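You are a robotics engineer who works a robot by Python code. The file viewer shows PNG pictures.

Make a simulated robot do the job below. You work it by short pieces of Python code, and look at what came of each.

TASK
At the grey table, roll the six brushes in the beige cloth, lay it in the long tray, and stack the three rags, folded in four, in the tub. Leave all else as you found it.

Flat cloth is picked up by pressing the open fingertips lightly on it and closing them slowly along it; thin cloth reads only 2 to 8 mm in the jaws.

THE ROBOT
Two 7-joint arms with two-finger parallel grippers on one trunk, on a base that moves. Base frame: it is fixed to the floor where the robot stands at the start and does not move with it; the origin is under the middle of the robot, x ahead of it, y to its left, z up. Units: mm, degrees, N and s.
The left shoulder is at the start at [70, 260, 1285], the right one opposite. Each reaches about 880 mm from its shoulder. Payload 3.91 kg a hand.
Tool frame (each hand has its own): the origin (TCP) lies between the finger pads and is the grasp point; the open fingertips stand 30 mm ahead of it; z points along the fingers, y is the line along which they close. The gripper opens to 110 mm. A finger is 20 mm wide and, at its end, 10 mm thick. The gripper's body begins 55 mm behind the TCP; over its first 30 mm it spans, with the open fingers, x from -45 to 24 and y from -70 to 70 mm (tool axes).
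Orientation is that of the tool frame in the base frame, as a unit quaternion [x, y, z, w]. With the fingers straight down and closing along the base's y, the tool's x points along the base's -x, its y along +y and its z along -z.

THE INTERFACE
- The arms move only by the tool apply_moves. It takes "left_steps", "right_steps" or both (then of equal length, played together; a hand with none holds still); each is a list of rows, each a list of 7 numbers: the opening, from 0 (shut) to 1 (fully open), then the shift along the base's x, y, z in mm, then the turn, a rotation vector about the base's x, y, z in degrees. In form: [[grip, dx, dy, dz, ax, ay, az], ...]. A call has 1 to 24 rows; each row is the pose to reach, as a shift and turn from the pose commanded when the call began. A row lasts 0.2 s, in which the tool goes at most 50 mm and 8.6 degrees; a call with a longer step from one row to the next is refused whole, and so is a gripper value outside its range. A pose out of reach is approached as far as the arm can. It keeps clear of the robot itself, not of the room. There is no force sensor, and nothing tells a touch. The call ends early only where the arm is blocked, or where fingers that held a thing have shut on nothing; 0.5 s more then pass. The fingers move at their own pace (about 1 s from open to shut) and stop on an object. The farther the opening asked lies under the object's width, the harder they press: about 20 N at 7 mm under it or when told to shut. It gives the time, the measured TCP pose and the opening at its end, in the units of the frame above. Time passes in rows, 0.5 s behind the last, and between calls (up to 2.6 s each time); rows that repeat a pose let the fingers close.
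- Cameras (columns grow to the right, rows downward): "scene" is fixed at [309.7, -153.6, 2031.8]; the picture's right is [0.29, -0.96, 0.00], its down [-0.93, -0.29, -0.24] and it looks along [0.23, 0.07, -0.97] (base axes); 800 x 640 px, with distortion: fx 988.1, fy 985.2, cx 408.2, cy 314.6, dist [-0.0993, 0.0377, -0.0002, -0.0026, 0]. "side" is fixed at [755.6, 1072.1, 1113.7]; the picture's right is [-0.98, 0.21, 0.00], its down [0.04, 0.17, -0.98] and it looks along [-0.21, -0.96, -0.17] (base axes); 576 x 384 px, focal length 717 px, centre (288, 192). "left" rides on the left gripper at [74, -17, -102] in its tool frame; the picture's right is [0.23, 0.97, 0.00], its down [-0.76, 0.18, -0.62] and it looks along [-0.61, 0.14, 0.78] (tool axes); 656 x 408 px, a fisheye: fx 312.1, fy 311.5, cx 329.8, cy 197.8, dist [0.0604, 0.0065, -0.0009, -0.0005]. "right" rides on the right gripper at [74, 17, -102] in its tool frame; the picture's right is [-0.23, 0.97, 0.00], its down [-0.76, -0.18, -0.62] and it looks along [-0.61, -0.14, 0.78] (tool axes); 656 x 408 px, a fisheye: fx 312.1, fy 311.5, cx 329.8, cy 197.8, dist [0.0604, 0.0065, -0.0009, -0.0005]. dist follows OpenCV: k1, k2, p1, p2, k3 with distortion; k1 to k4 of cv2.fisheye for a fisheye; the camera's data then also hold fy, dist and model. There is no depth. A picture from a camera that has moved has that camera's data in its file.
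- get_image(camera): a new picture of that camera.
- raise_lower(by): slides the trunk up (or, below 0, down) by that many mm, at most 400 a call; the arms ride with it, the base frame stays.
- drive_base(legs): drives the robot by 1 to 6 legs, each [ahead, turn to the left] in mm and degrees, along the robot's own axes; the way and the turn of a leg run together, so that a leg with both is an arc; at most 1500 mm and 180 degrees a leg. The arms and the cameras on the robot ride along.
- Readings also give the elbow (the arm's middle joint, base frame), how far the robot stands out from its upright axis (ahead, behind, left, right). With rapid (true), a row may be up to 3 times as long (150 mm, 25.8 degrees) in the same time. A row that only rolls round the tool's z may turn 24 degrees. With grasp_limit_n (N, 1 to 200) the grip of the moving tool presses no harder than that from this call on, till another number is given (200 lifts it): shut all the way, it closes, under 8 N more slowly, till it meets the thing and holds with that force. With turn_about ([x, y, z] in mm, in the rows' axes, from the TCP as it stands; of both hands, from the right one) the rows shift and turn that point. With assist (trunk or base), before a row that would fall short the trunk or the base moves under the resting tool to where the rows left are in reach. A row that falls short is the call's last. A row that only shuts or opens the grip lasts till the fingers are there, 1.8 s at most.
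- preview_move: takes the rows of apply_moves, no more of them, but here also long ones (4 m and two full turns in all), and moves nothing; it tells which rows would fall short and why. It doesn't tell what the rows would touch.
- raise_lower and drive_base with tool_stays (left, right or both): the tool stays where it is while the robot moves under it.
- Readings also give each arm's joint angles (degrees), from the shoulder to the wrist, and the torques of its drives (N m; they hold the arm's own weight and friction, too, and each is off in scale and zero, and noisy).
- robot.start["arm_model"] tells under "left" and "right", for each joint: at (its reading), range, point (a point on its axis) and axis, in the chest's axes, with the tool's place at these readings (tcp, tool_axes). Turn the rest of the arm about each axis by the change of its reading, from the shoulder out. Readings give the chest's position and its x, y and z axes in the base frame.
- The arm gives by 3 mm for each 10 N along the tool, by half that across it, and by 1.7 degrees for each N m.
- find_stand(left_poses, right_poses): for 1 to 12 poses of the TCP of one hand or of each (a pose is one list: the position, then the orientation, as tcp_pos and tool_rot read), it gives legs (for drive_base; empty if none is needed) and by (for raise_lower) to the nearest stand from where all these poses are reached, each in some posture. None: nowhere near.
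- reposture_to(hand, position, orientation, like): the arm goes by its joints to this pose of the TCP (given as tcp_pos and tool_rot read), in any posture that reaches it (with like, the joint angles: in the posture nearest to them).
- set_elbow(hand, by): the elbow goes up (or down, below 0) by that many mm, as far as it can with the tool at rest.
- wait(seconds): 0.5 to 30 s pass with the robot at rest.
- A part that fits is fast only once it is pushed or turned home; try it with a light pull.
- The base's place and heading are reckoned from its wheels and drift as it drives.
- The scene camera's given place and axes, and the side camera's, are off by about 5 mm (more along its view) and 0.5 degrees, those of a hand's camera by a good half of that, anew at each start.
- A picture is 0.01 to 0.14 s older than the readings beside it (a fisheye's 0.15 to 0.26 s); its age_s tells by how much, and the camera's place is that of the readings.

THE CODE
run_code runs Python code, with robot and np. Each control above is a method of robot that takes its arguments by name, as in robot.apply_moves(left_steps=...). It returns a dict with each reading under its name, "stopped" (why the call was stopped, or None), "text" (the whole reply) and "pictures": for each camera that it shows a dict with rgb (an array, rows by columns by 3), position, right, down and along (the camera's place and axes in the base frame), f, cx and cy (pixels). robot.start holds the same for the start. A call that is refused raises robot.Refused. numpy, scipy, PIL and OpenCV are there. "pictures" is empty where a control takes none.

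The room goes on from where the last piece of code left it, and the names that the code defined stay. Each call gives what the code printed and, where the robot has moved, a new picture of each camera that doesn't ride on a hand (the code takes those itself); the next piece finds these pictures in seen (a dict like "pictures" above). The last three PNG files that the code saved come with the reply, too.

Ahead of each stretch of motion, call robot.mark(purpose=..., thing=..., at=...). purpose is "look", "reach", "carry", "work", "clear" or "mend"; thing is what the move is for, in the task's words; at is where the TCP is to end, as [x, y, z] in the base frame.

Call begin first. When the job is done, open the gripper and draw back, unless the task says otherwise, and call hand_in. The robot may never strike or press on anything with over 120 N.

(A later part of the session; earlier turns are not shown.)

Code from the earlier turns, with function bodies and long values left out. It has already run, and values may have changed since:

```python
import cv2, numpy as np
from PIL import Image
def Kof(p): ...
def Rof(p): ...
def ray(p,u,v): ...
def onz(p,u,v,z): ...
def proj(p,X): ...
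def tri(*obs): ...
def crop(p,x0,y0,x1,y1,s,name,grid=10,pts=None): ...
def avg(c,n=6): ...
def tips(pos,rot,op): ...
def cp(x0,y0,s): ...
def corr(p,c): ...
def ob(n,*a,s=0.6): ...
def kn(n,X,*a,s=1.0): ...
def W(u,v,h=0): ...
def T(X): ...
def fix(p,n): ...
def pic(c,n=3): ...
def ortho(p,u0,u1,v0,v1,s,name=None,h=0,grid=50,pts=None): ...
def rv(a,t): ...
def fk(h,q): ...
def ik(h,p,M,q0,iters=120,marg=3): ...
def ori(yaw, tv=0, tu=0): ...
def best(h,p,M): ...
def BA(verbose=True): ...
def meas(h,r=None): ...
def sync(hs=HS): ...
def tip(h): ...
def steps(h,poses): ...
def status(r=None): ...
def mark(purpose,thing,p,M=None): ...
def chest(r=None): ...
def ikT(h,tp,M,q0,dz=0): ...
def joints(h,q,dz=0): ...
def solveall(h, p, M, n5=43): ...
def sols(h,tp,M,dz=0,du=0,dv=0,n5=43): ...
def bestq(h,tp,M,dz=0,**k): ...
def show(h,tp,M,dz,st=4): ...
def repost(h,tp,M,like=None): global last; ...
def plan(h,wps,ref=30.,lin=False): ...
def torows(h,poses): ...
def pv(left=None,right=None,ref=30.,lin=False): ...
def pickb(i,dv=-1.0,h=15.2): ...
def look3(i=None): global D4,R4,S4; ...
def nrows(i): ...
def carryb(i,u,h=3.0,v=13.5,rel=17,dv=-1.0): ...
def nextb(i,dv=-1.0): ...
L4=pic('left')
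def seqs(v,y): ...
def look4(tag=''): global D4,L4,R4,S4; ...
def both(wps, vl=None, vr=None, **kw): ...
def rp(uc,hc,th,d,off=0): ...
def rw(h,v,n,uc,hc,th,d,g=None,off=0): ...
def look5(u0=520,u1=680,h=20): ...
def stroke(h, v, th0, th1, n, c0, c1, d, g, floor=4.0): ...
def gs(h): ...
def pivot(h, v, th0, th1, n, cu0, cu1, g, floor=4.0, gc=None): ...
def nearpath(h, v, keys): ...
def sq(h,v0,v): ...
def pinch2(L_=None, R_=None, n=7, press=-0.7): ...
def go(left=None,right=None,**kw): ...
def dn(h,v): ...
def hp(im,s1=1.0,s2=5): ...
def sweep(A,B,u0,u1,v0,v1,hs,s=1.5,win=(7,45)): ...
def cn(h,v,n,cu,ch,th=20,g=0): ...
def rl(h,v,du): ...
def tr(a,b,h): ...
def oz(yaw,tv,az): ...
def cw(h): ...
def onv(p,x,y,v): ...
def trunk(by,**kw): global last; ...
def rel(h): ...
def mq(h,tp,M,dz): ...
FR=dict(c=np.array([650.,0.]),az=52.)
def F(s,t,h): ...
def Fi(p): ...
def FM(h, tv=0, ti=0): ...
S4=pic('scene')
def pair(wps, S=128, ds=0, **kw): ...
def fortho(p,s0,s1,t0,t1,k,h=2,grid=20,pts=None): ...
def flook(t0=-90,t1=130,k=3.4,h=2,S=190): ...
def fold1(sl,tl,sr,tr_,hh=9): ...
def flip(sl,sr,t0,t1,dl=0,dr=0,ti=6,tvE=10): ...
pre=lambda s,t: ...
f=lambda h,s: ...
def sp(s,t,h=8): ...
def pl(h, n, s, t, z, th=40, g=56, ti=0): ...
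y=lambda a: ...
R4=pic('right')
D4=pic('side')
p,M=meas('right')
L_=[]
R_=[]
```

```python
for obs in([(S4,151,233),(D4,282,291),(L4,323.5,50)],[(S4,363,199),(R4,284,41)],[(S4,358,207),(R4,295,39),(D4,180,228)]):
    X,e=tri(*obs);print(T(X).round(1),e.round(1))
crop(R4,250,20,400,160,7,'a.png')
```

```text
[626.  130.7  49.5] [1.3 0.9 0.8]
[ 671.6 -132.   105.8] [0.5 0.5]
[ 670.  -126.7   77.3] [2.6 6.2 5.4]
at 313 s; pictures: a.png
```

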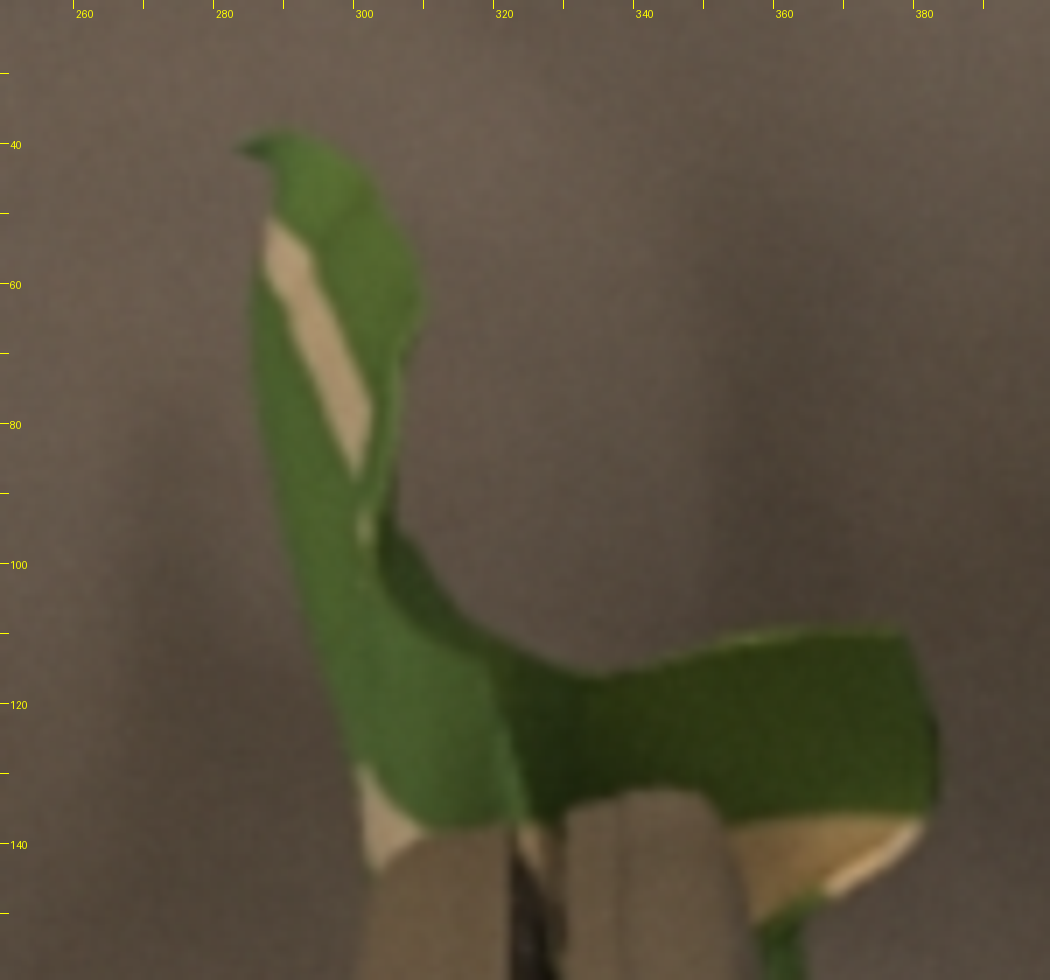

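```python
path=[(3,606,263),(2,628,243),(4,708,214),(3,766,152),(3,808,100)]
L_=[(n,[u,143,h],ori(-90),0) for n,u,h in path];R_=[(n,[u,-103,h-26],ori(90),0) for n,u,h in path]
if pv(left=L_,right=R_):
    go(left=L_,right=R_)
look4();crop(D4,40,140,360,360,4,'c.png');flook(-110,130,3.2,h=2,S=180)
```

```text
left 15 rows; max step 30.6 mm 0.0 deg
right 15 rows; max step 31.8 mm 0.0 deg
every row is in reach
left tip [808.7 142.7 100.5] err [ 0.7 -0.3  0.5] rot err 0.3 open 2.0 q [  95.    9. -126.   70.  -58.   16.   65.] elbow [650. 286. 498.]
right tip [ 807.8 -104.1   73.7] err [-0.2 -1.1 -0.3] rot err 0.2 open 2.0 q [  91.    1. -125.   63.  -58.   16.   66.] elbow [ 650. -250.  471.]
t 316.7 chest z 1289.3 stopped None
at 317 s; pictures: scene, side, b.png, c.png, a.png
```

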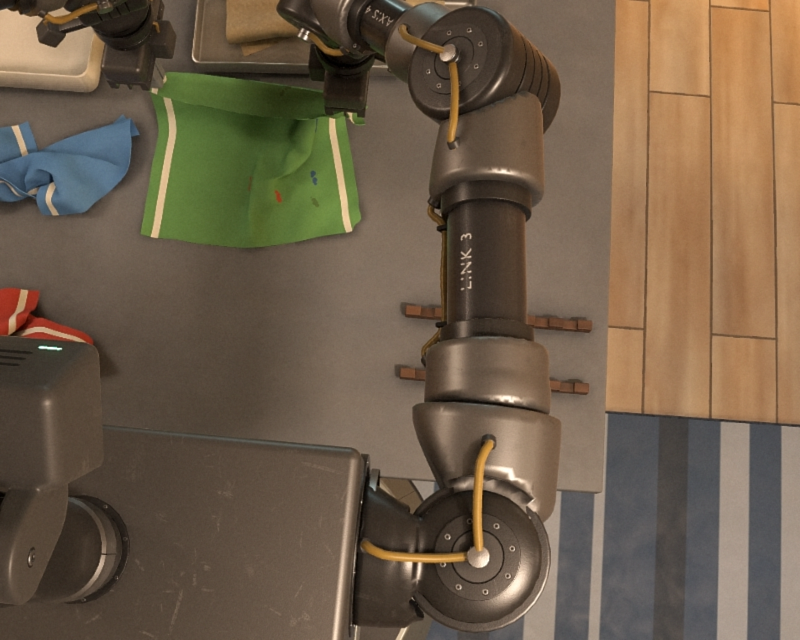

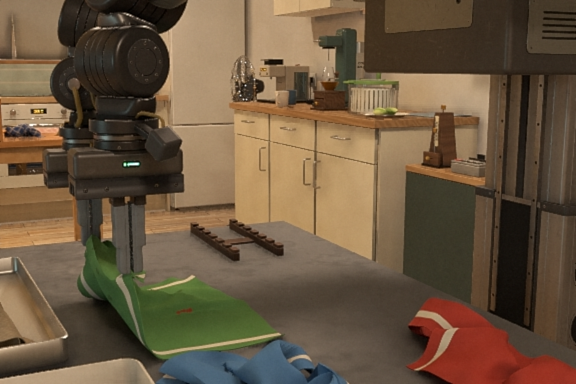

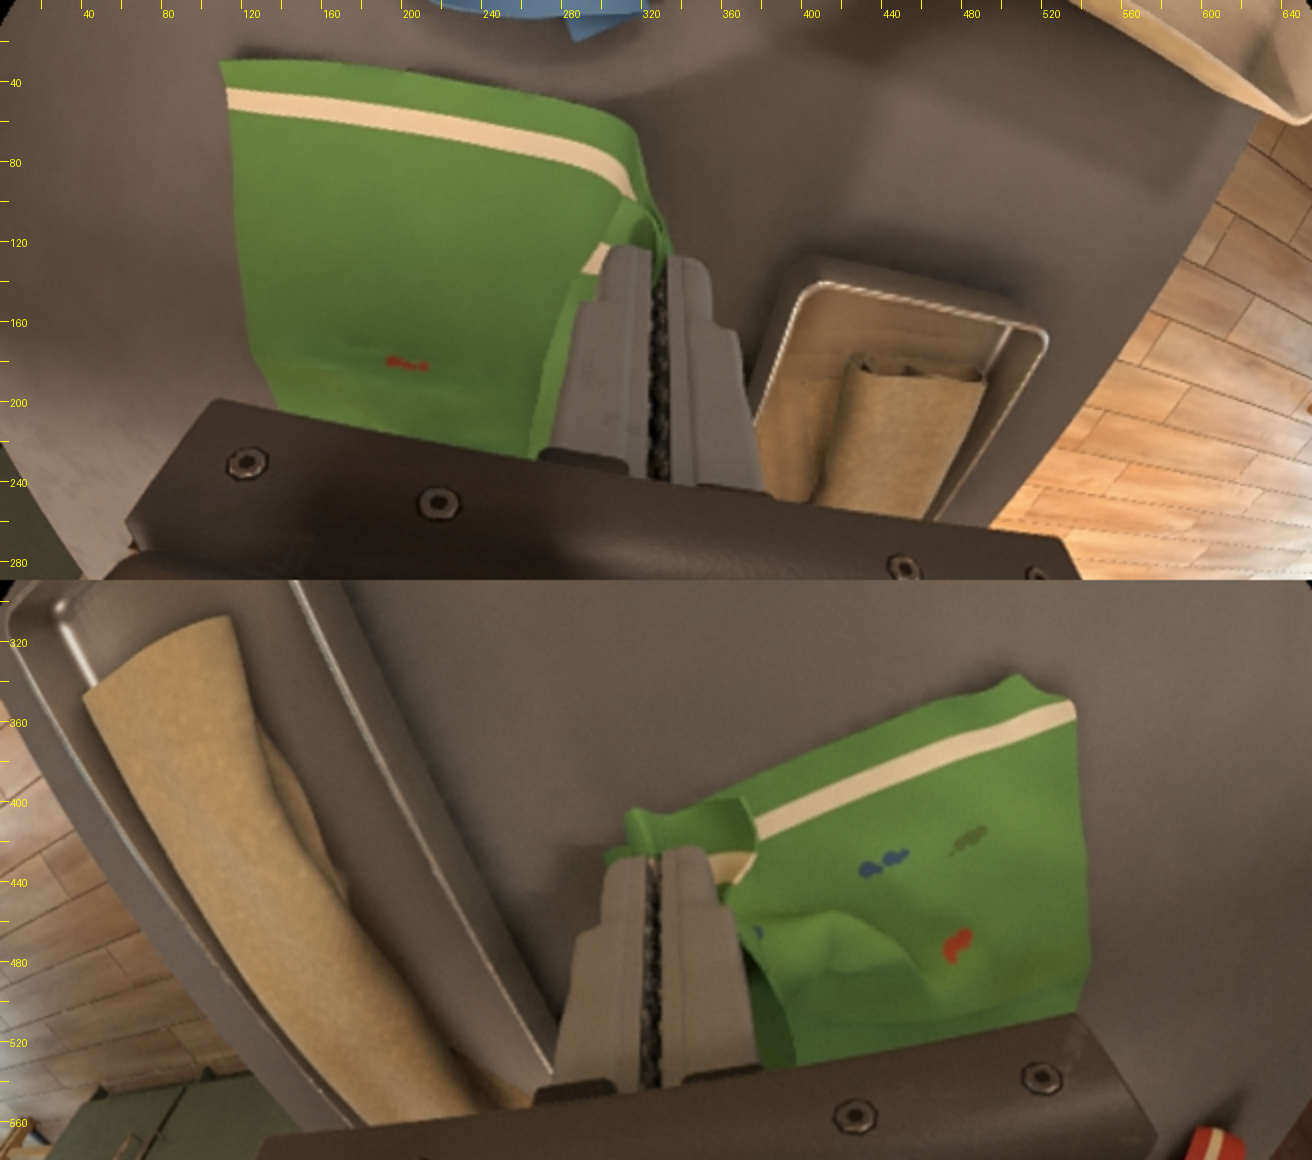

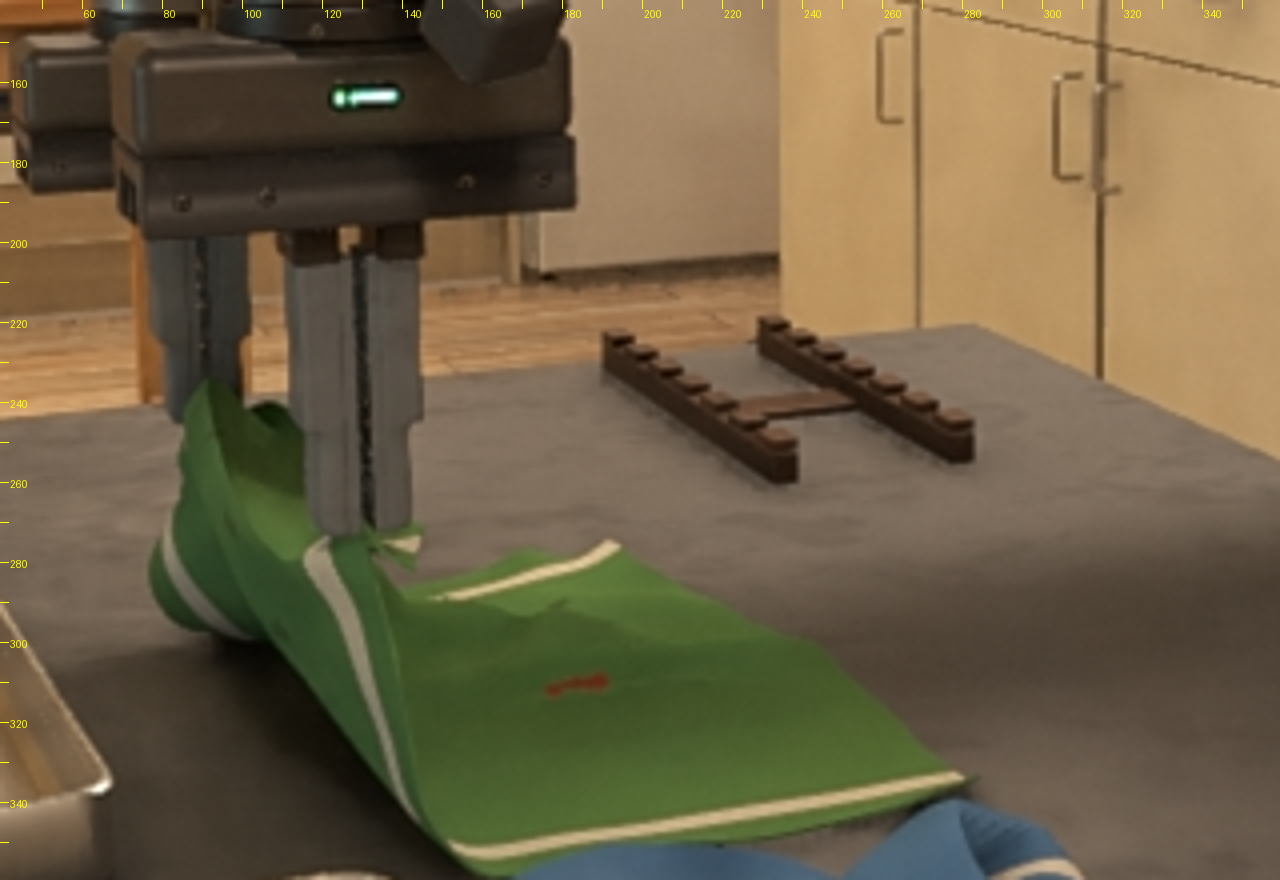

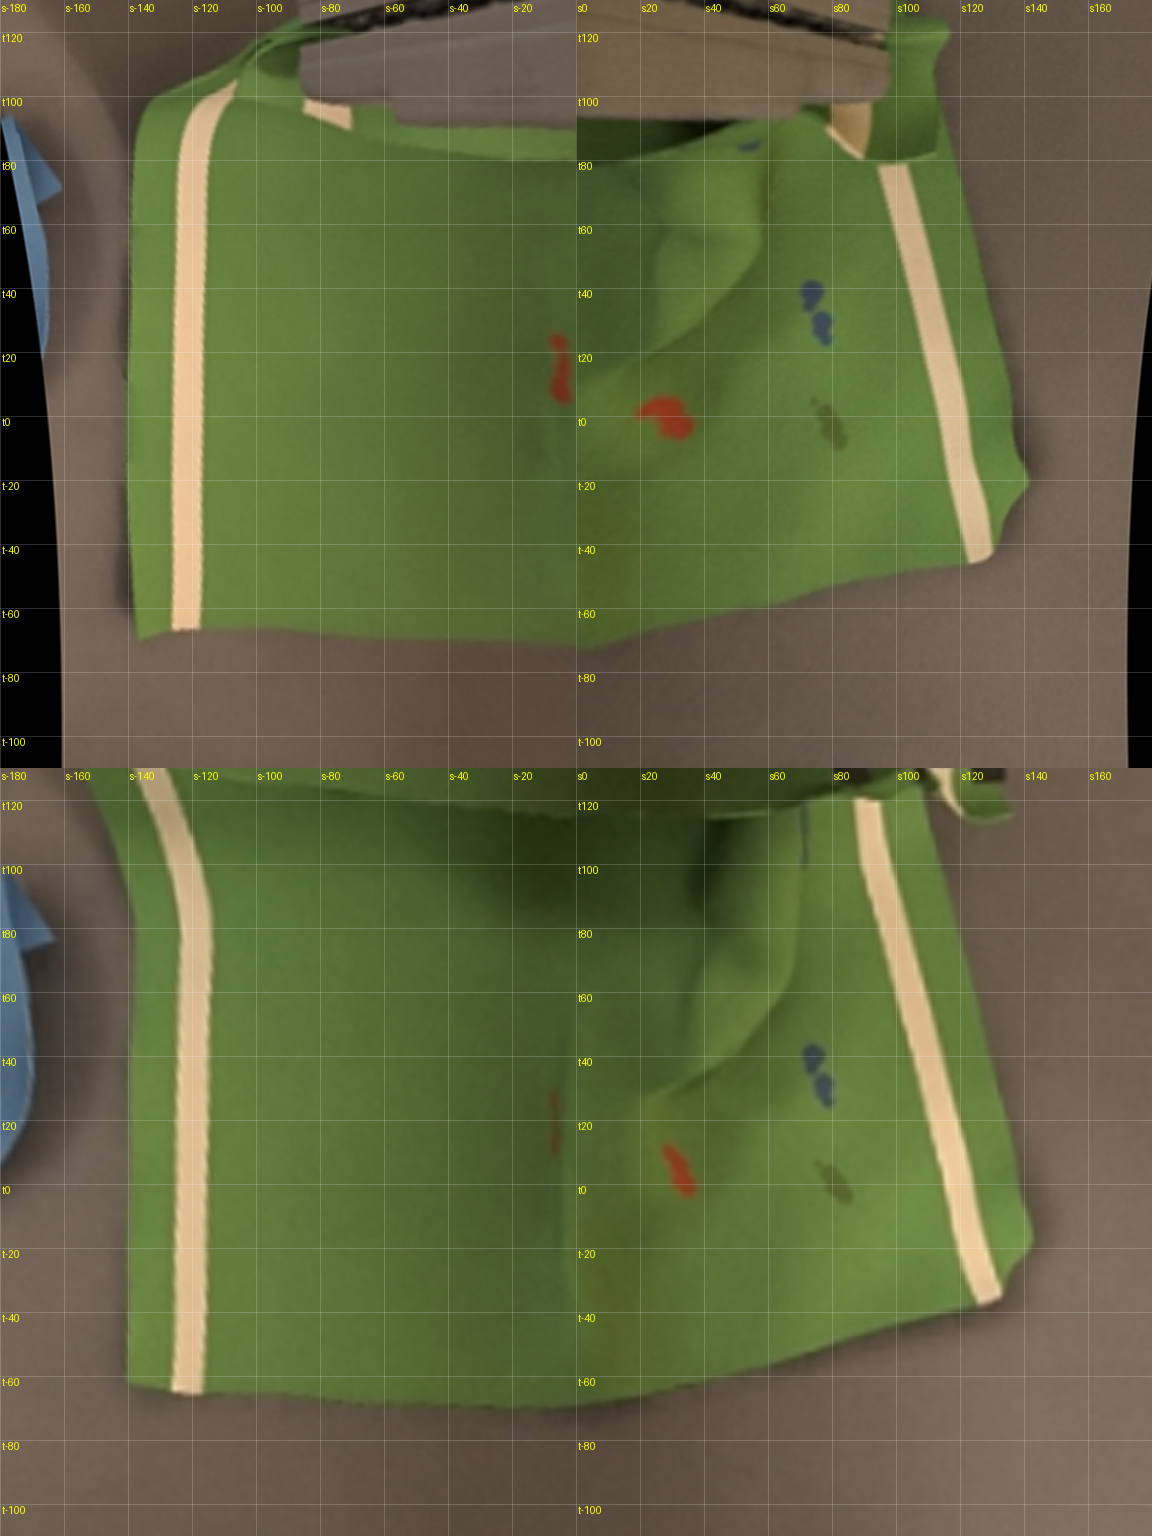

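```python
look4()
print(status())
```

```text
left tip [808.7 142.7 100.5] err [ 0.7 -0.3  0.5] rot err 0.3 open 2.0 q [  95.    9. -126.   70.  -58.   16.   65.] elbow [650. 286. 498.]
right tip [ 807.8 -104.1   73.7] err [-0.2 -1.1 -0.3] rot err 0.2 open 2.0 q [  91.    1. -125.   63.  -58.   16.   66.] elbow [ 650. -250.  471.]
t 316.7 chest z 1289.3 stopped None
None
at 317 s; pictures: c.png, b.png
```

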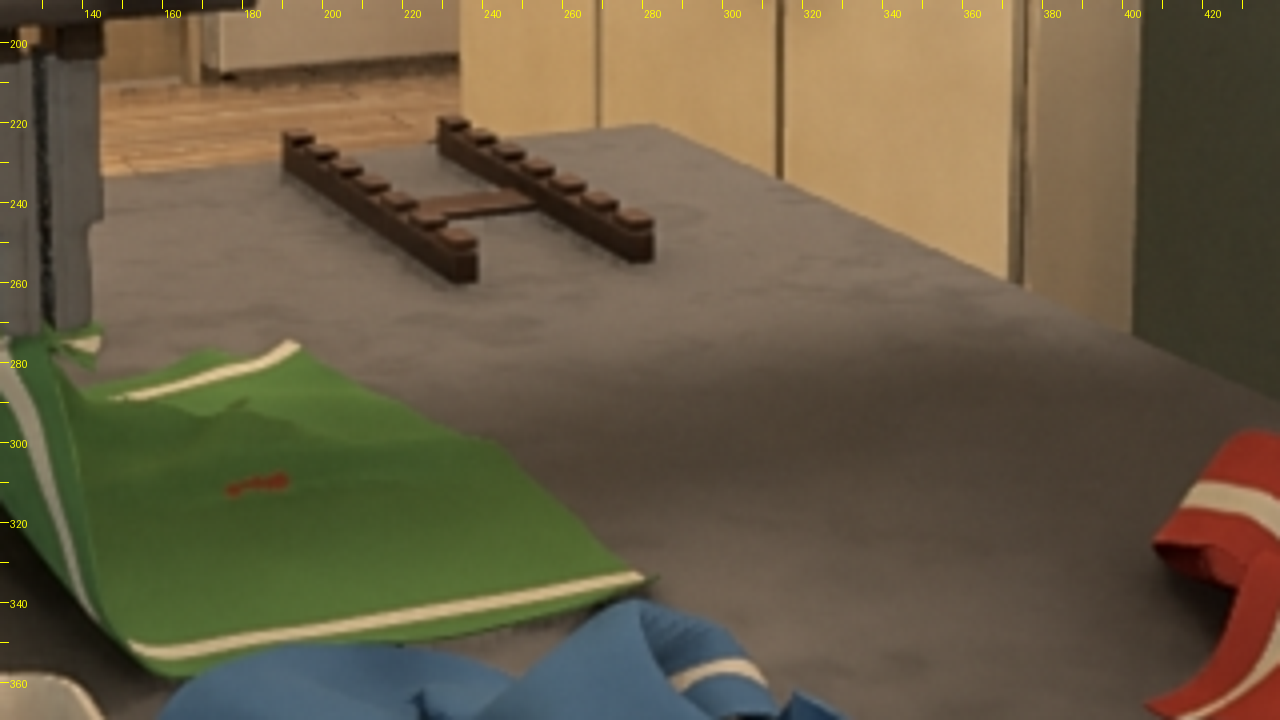

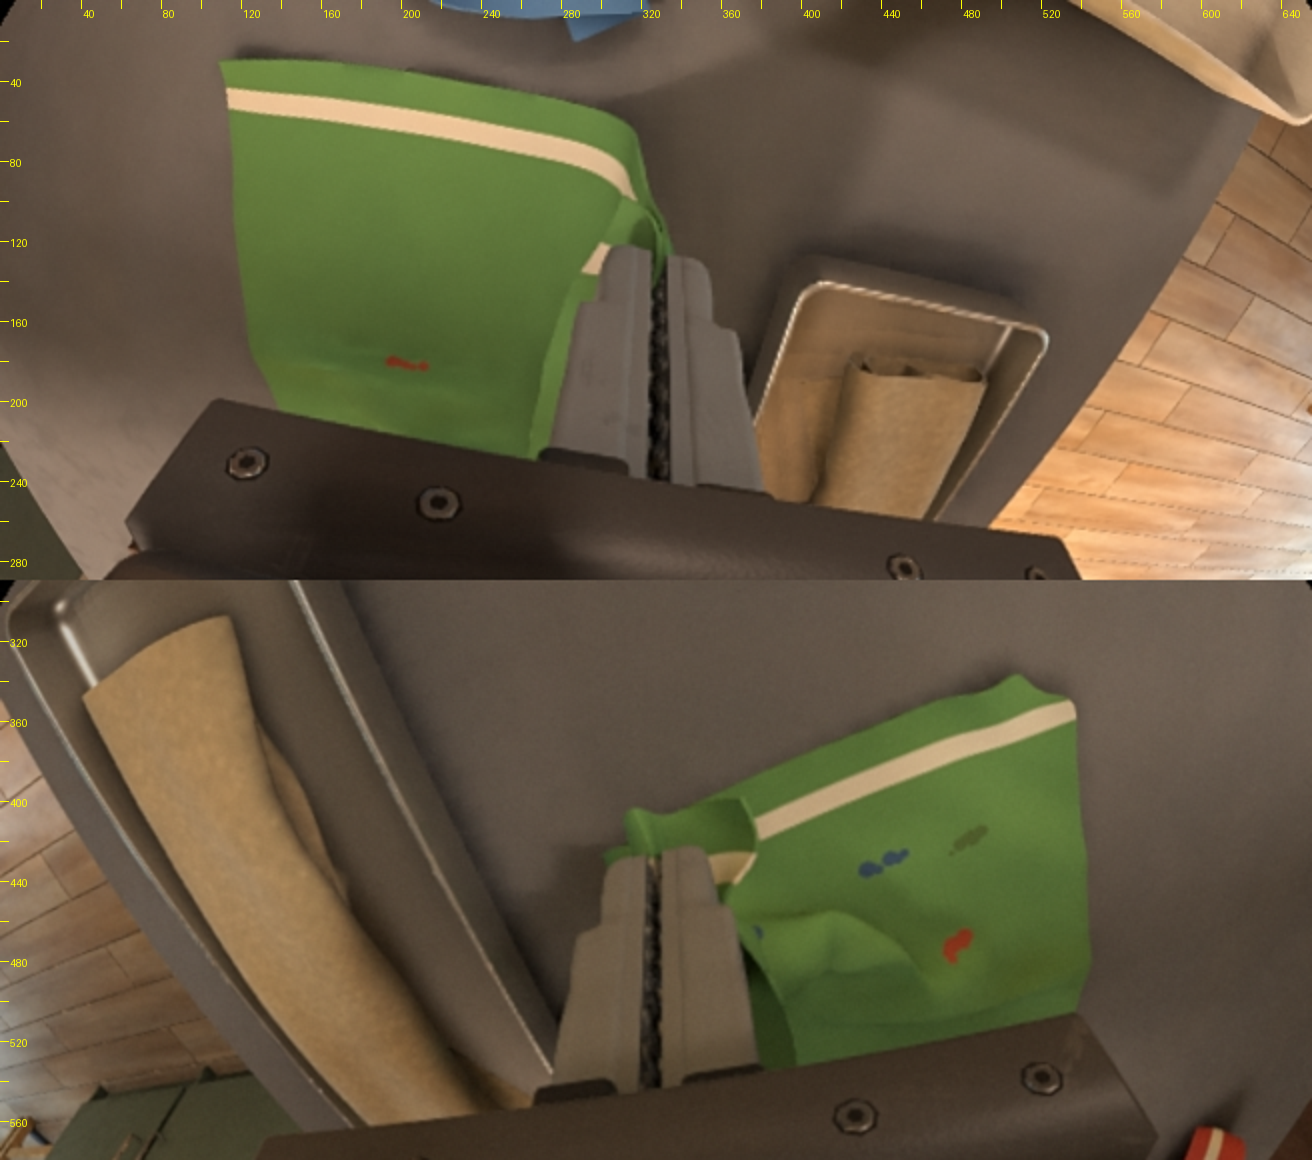

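```python
flook(-110,150,3.0)
Image.fromarray(S4['rgb']).resize((1600,1280),Image.BICUBIC).save('b.png')
```

```text
at 317 s; pictures: a.png, b.png
```

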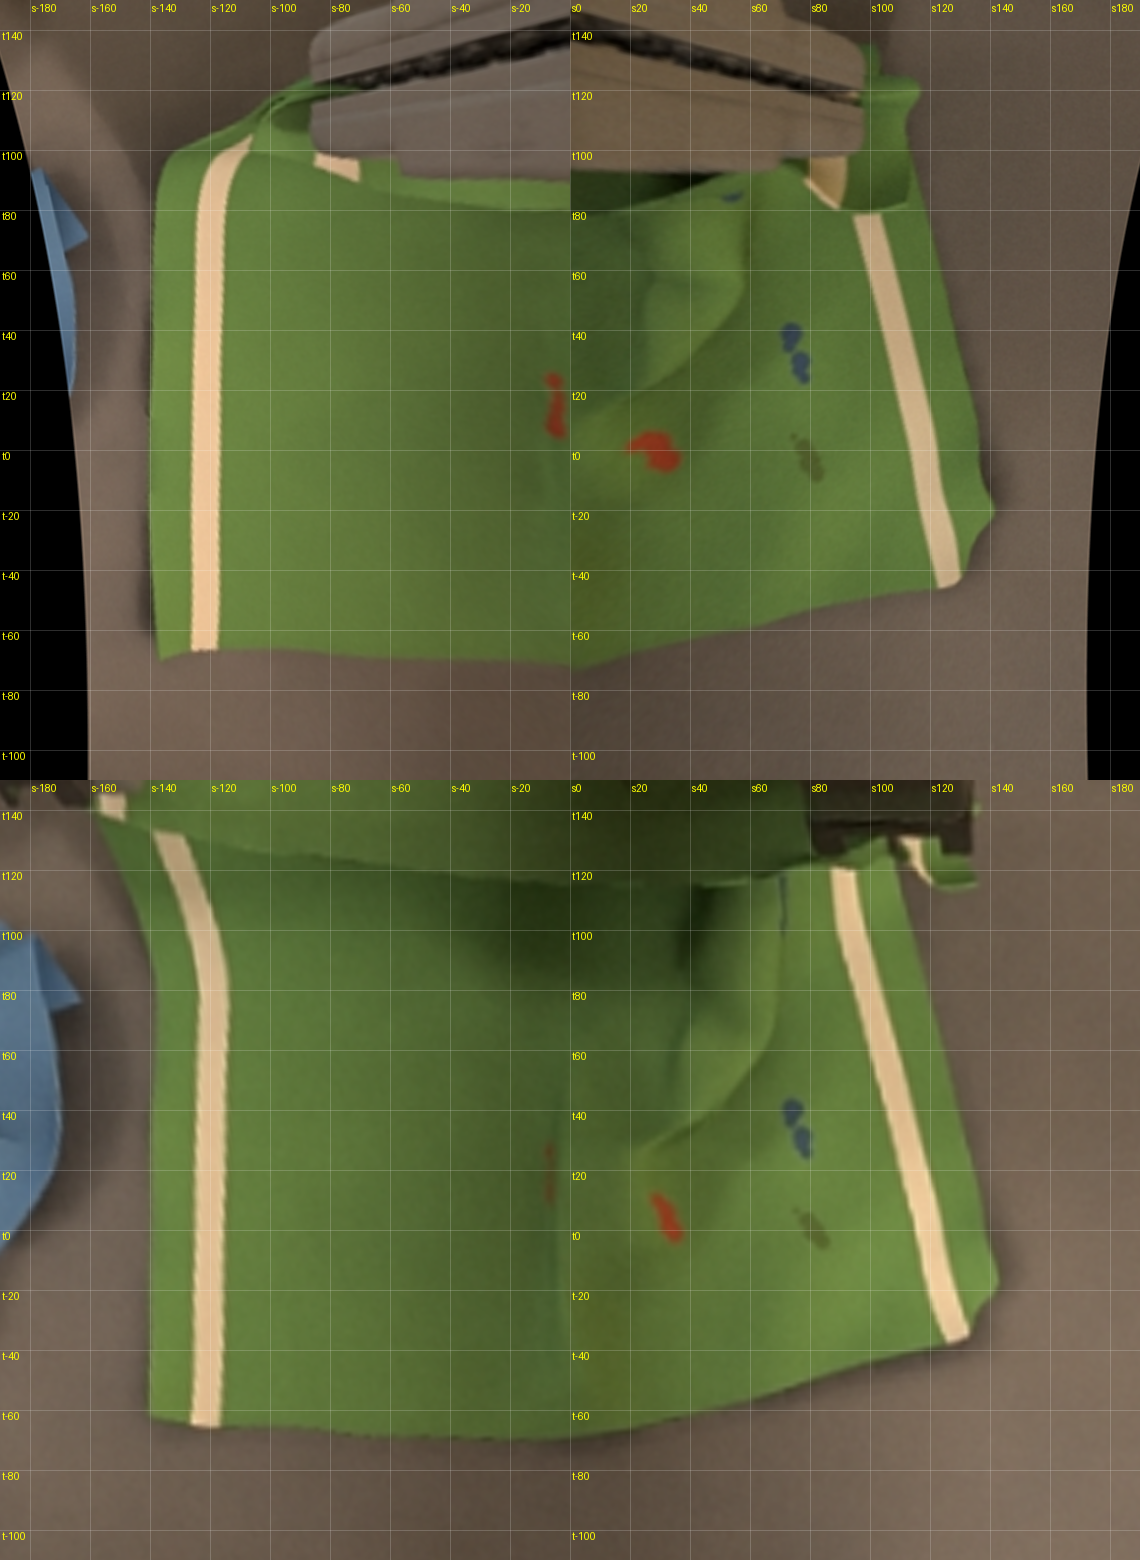

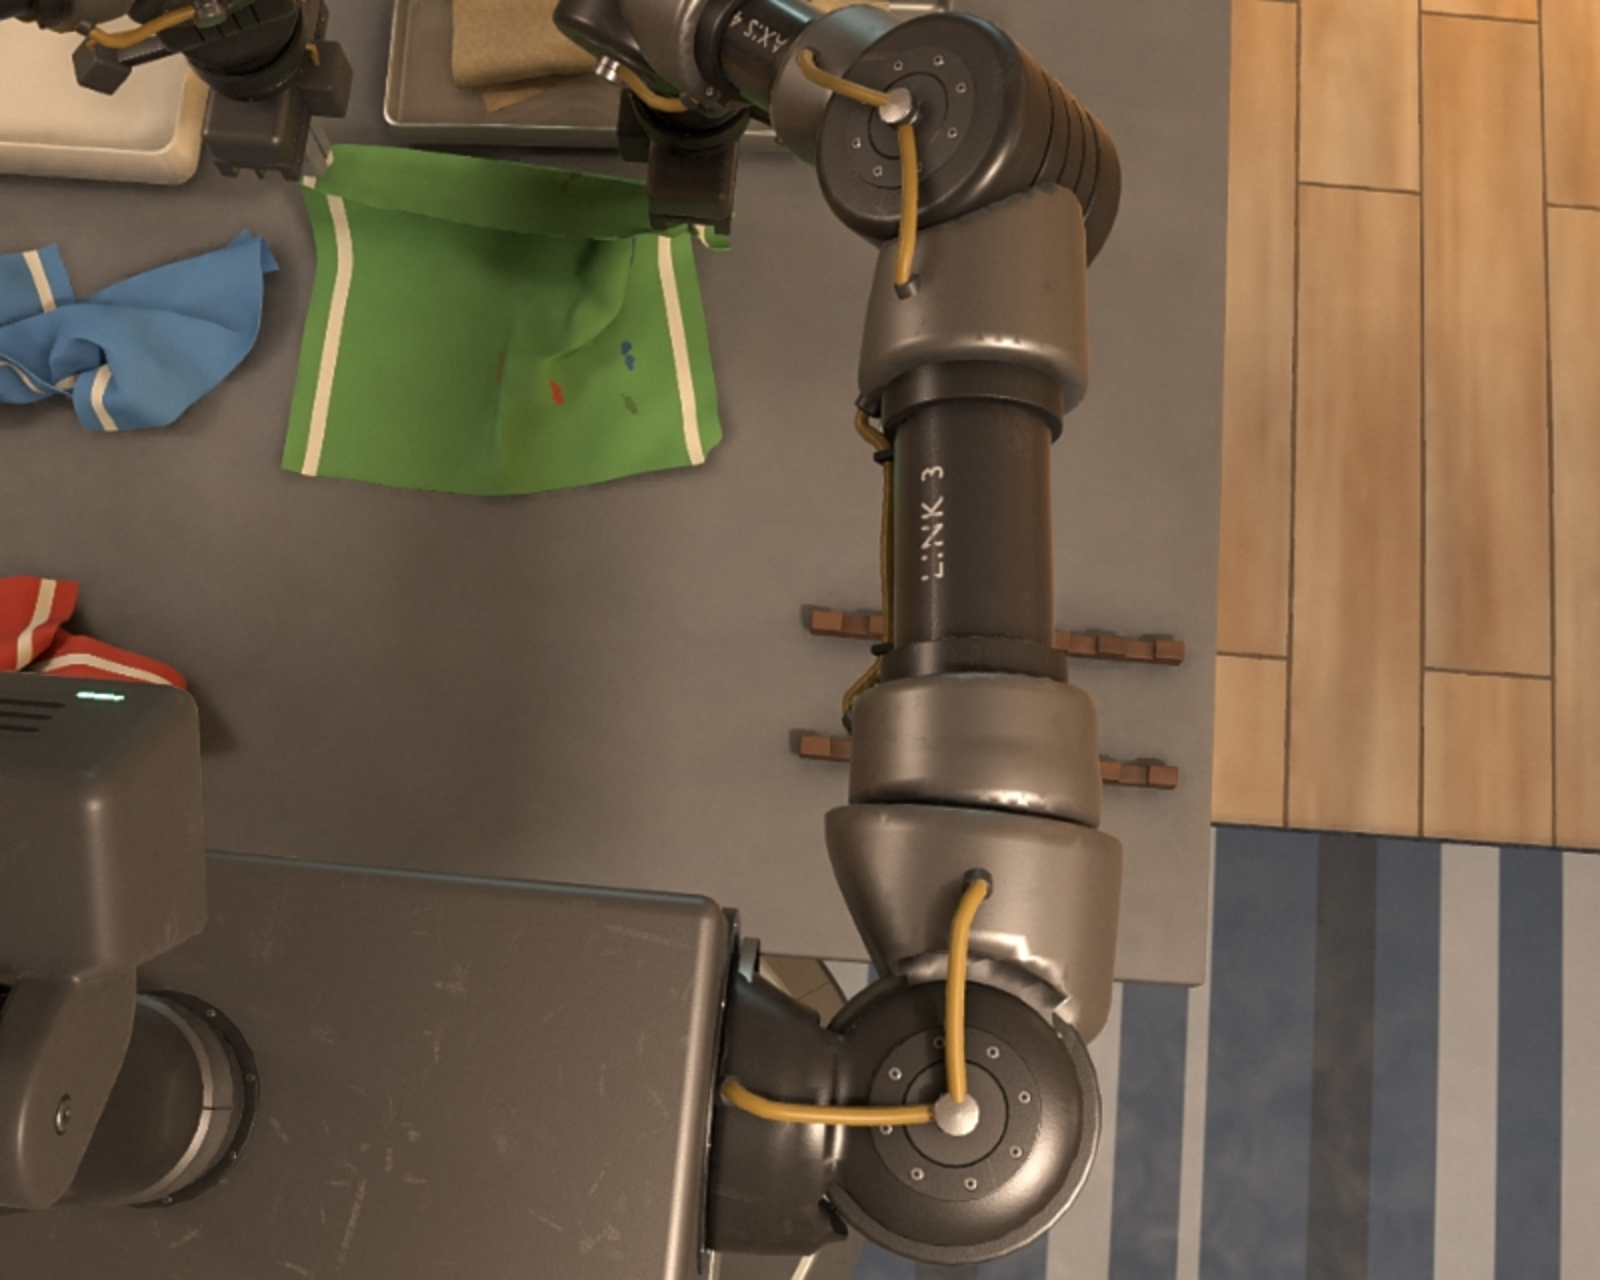

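```python
ML=ori(-90);MR=ori(90)
Lw=[(3,[760,145,170],ML,0),(4,[670,146,272],ML,0)]
Rw=[(3,[760,-108,150],MR,0),(4,[670,-108,250],MR,0)]
if pv(Lw,Rw):
    mark('mend','green rag',Lw[-1][1],ML)
    go(Lw,Rw)
    look4()
    crop(D4,120,60,440,370,3,'c.png')
    crop(S4,60,0,460,320,3,'a.png')
```

```text
left 7 rows; max step 36.6 mm 0.0 deg
right 7 rows; max step 35.5 mm 0.0 deg
every row is in reach
left tip [670.5 145.1 272. ] err [ 0.5 -0.9  0. ] rot err 0.2 open 2.0 q [ 116.   22. -111.  115.  -69.   17.   92.] elbow [604. 366. 629.]
right tip [ 670.5 -109.1  249.8] err [ 0.5 -1.1 -0.2] rot err 0.1 open 2.0 q [ 111.   14. -110.  111.  -70.   14.   96.] elbow [ 622. -333.  610.]
t 319.5 chest z 1289.3 stopped None
at 320 s; pictures: scene, side, b.png, c.png, a.png
```

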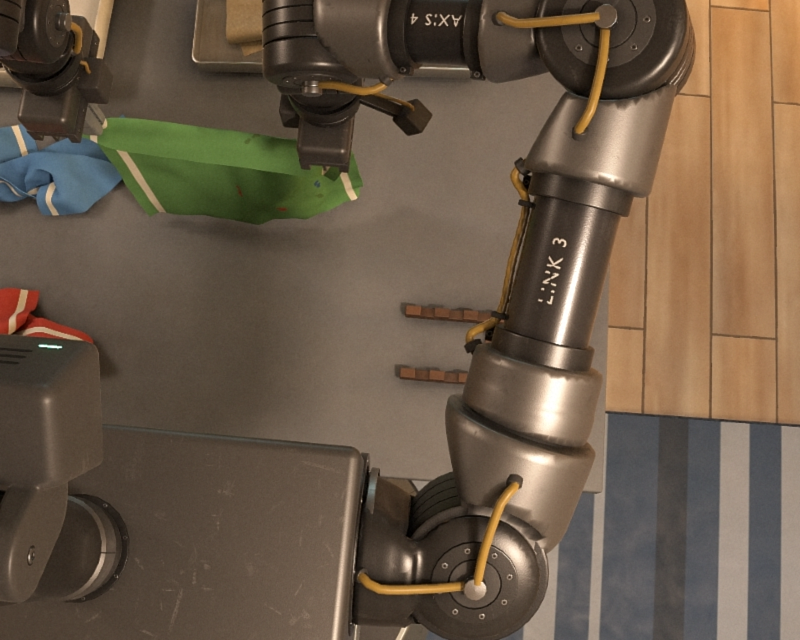

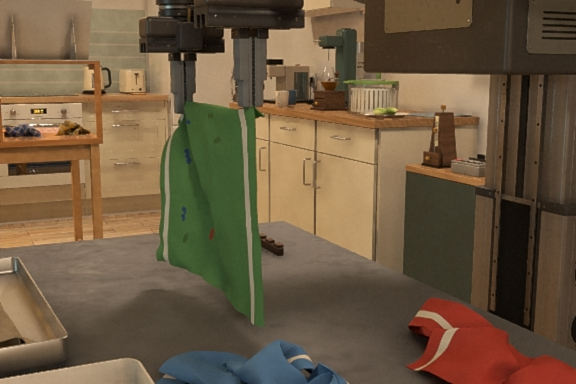

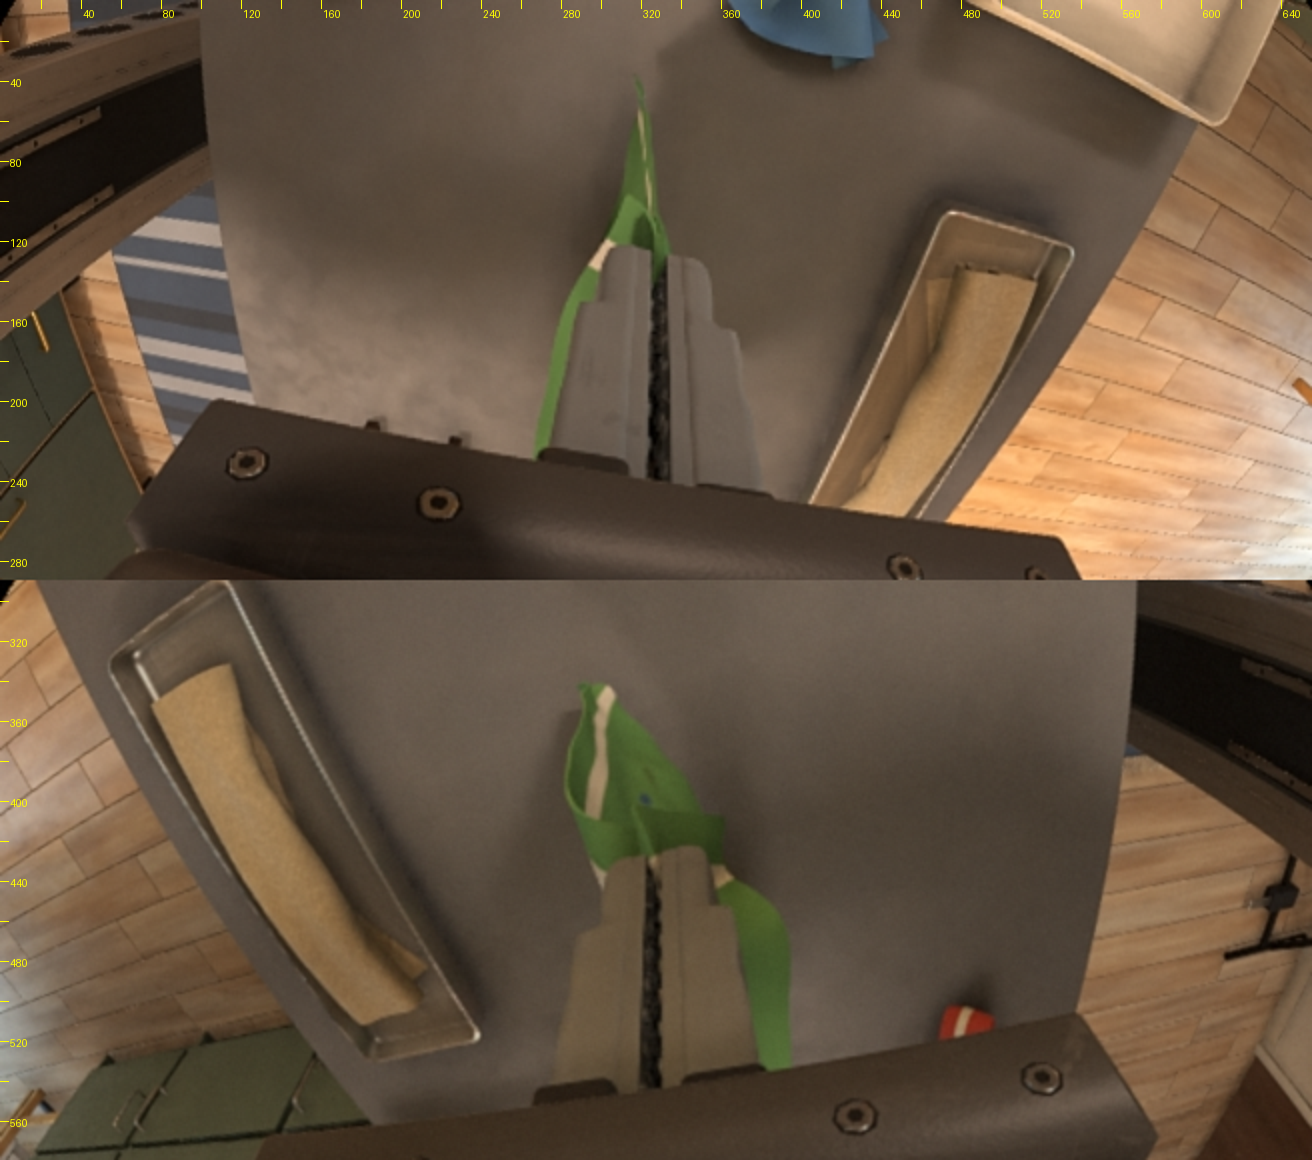

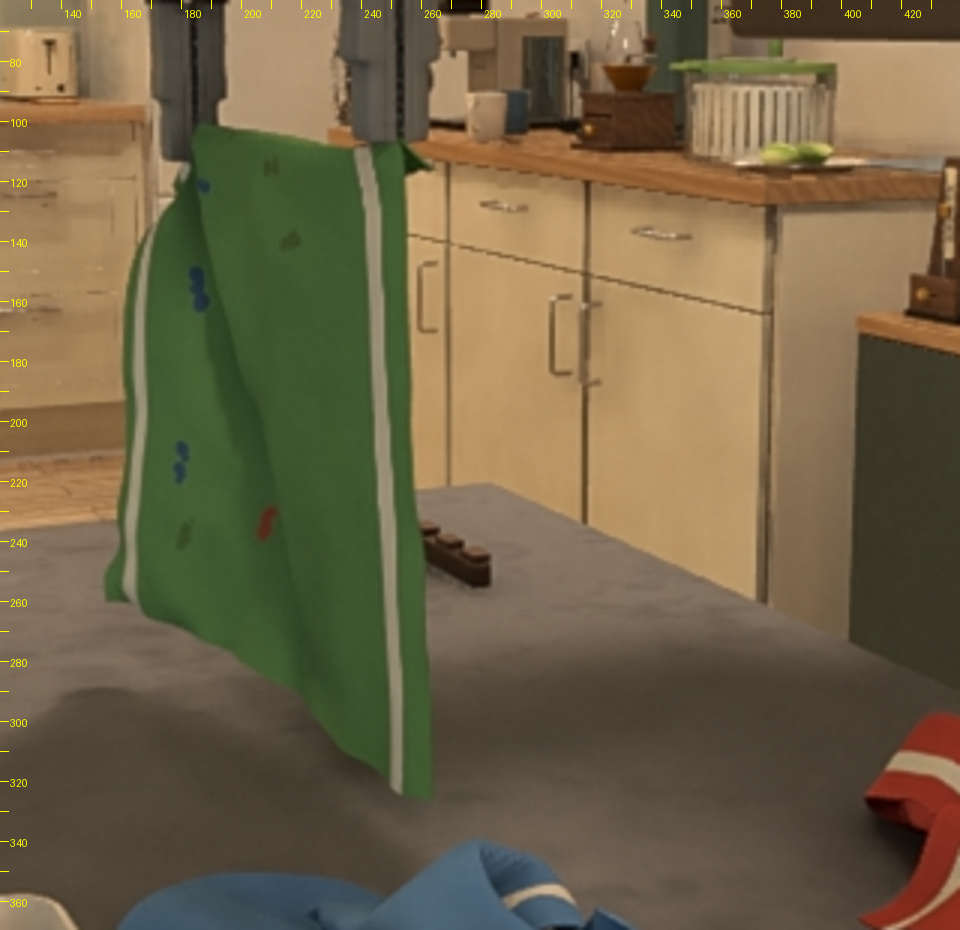

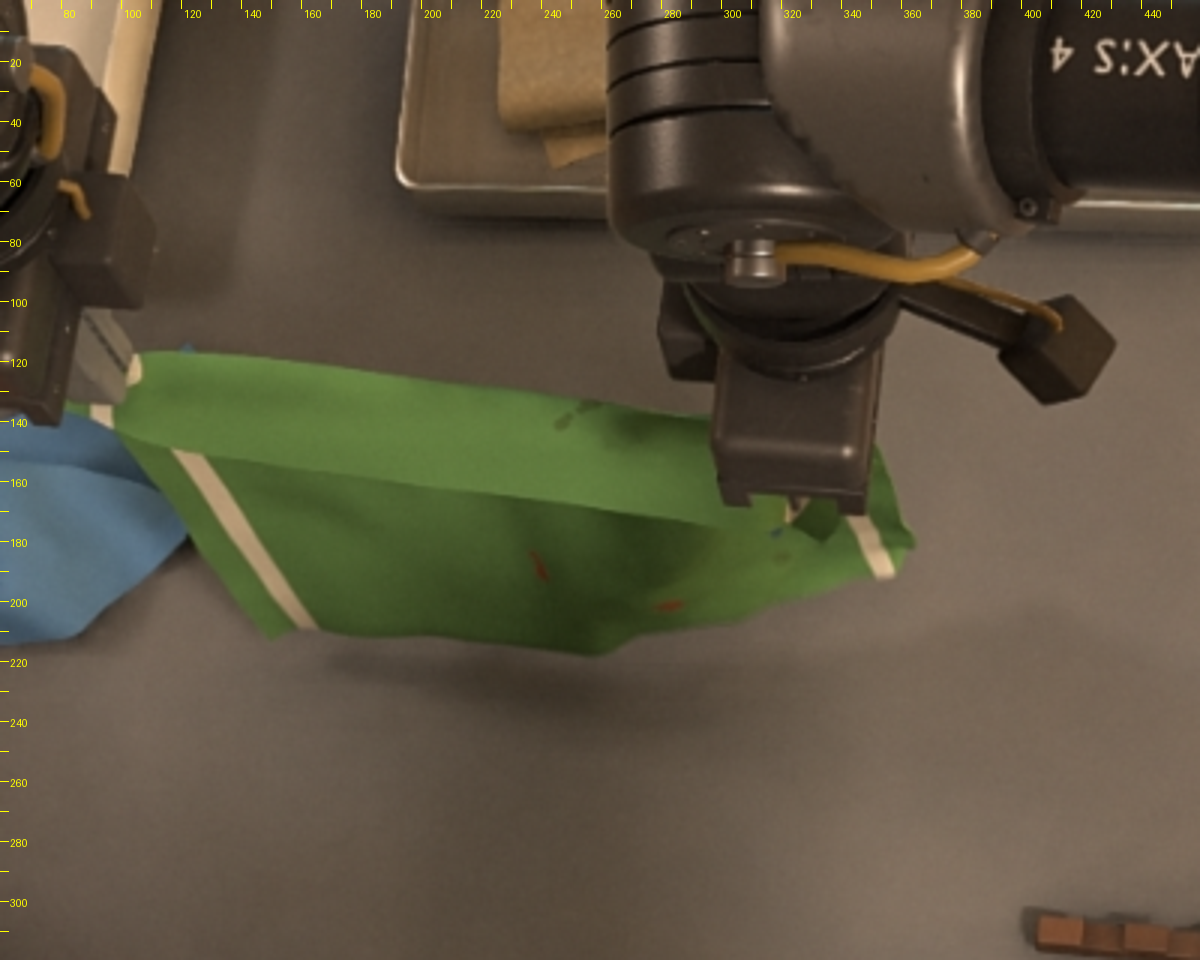

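```python
for nm,obs in dict(BL=[(S4,148,212),(D4,263.5,325),(L4,318,37)],BLs=[(S4,160,209),(D4,251.5,324)],BRs=[(S4,354,191.5),(D4,163,260),(R4,301,343-290)],BR=[(S4,364,181),(D4,155,259),(R4,290,342-290)],red=[(S4,283,201.5),(D4,208.5,234)]).items():
    X,e=tri(*obs);print(nm,T(X).round(0),e.round(1))
crop(R4,240,20,420,260,5,'a.png')
crop(D4,140,80,230,280,6,'c.png')
```

```text
BL [659. 149.  19.] [3.3 1.2 3.2]
BLs [669. 135.  16.] [0.2 0.2]
BRs [ 703. -117.   35.] [3.9 1.8 4.9]
BR [ 715. -124.   37.] [5.4 1.2 5. ]
red [665. -33.  88.] [2. 2.]
at 320 s; pictures: a.png, c.png
```

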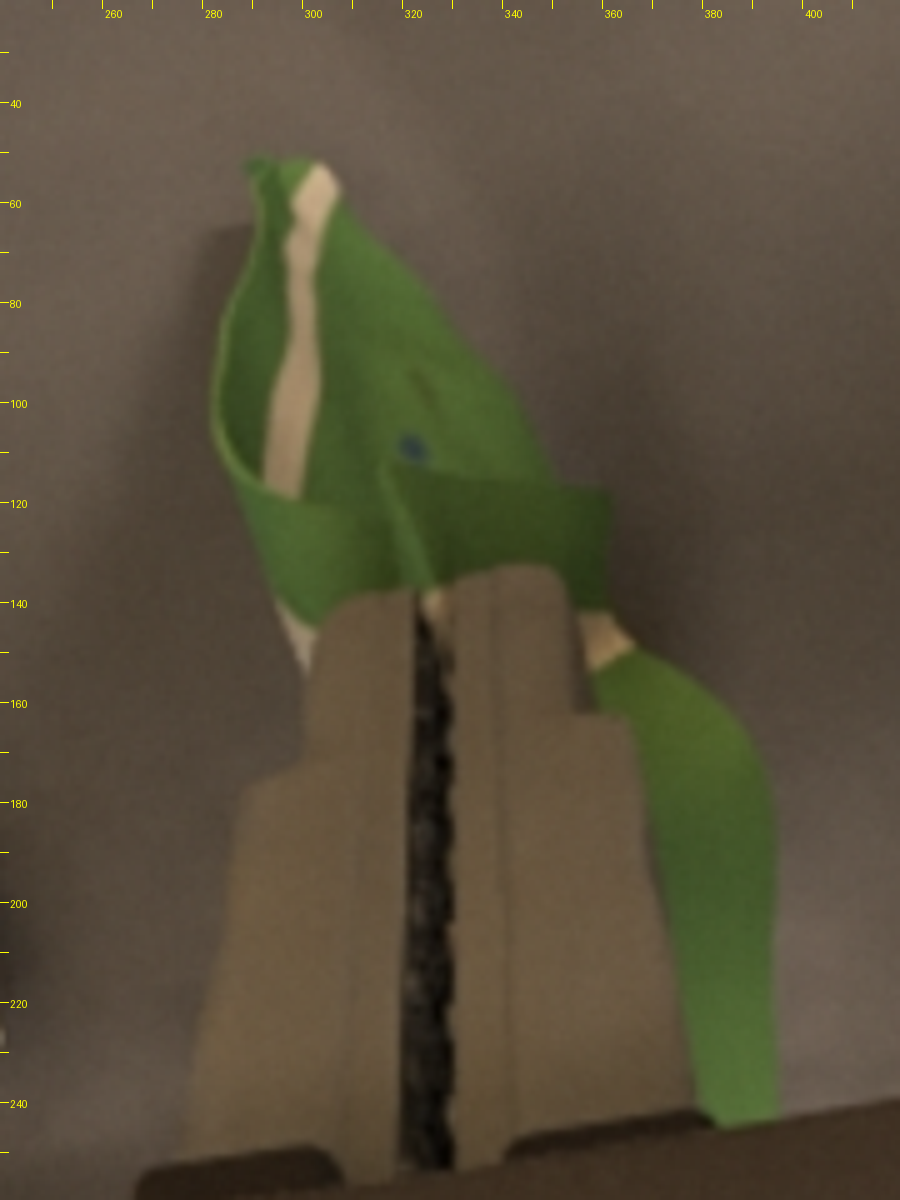

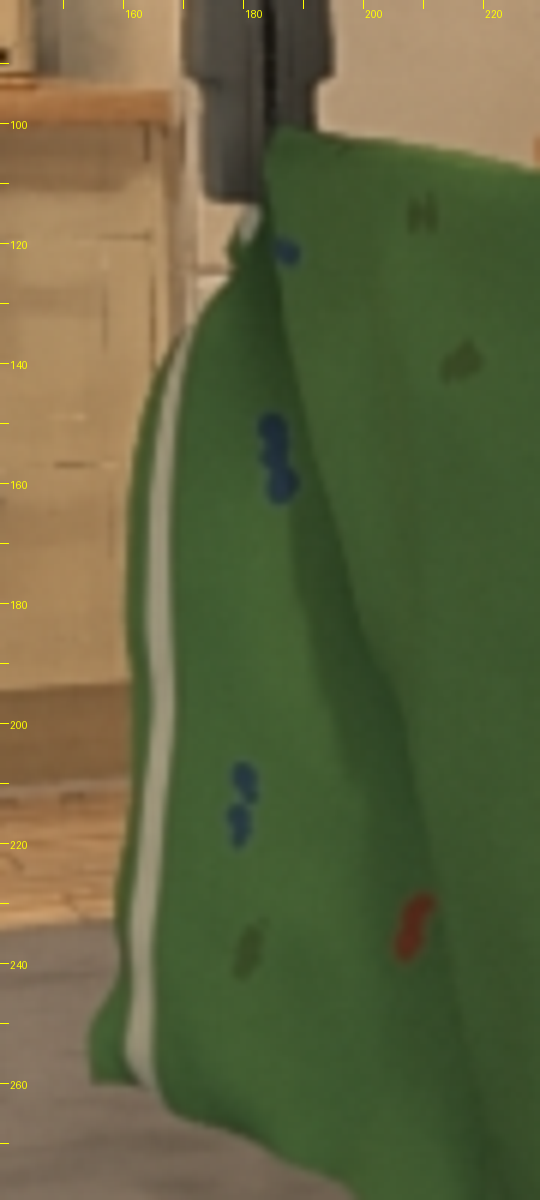

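```python
MR=ori(90,0,-16)
Lw=[(3,[640,146,266],ML,0)]
Rw=[(3,[640,-109,246],MR,0)]
if pv(Lw,Rw):
    mark('work','green rag',Lw[-1][1],ML)
    go(Lw,Rw)
    look4()
    crop(D4,150,60,440,370,3,'c.png')
    crop(S4,60,60,460,320,3,'a.png')
```

```text
left 3 rows; max step 10.2 mm 0.0 deg
right 3 rows; max step 10.5 mm 5.3 deg
every row is in reach
left tip [641.2 145.9 266.3] err [ 1.2 -0.1  0.3] rot err 0.2 open 2.0 q [ 115.   22. -110.  122.  -69.   15.   98.] elbow [603. 372. 627.]
right tip [ 640.9 -109.9  244.9] err [ 0.9 -0.9 -1.1] rot err 0.3 open 2.0 q [ 118.   -1. -119.  111.  -70.   21.  104.] elbow [ 613. -234.  646.]
t 323.1 chest z 1289.0 stopped None
at 323 s; pictures: scene, side, b.png, c.png, a.png
```

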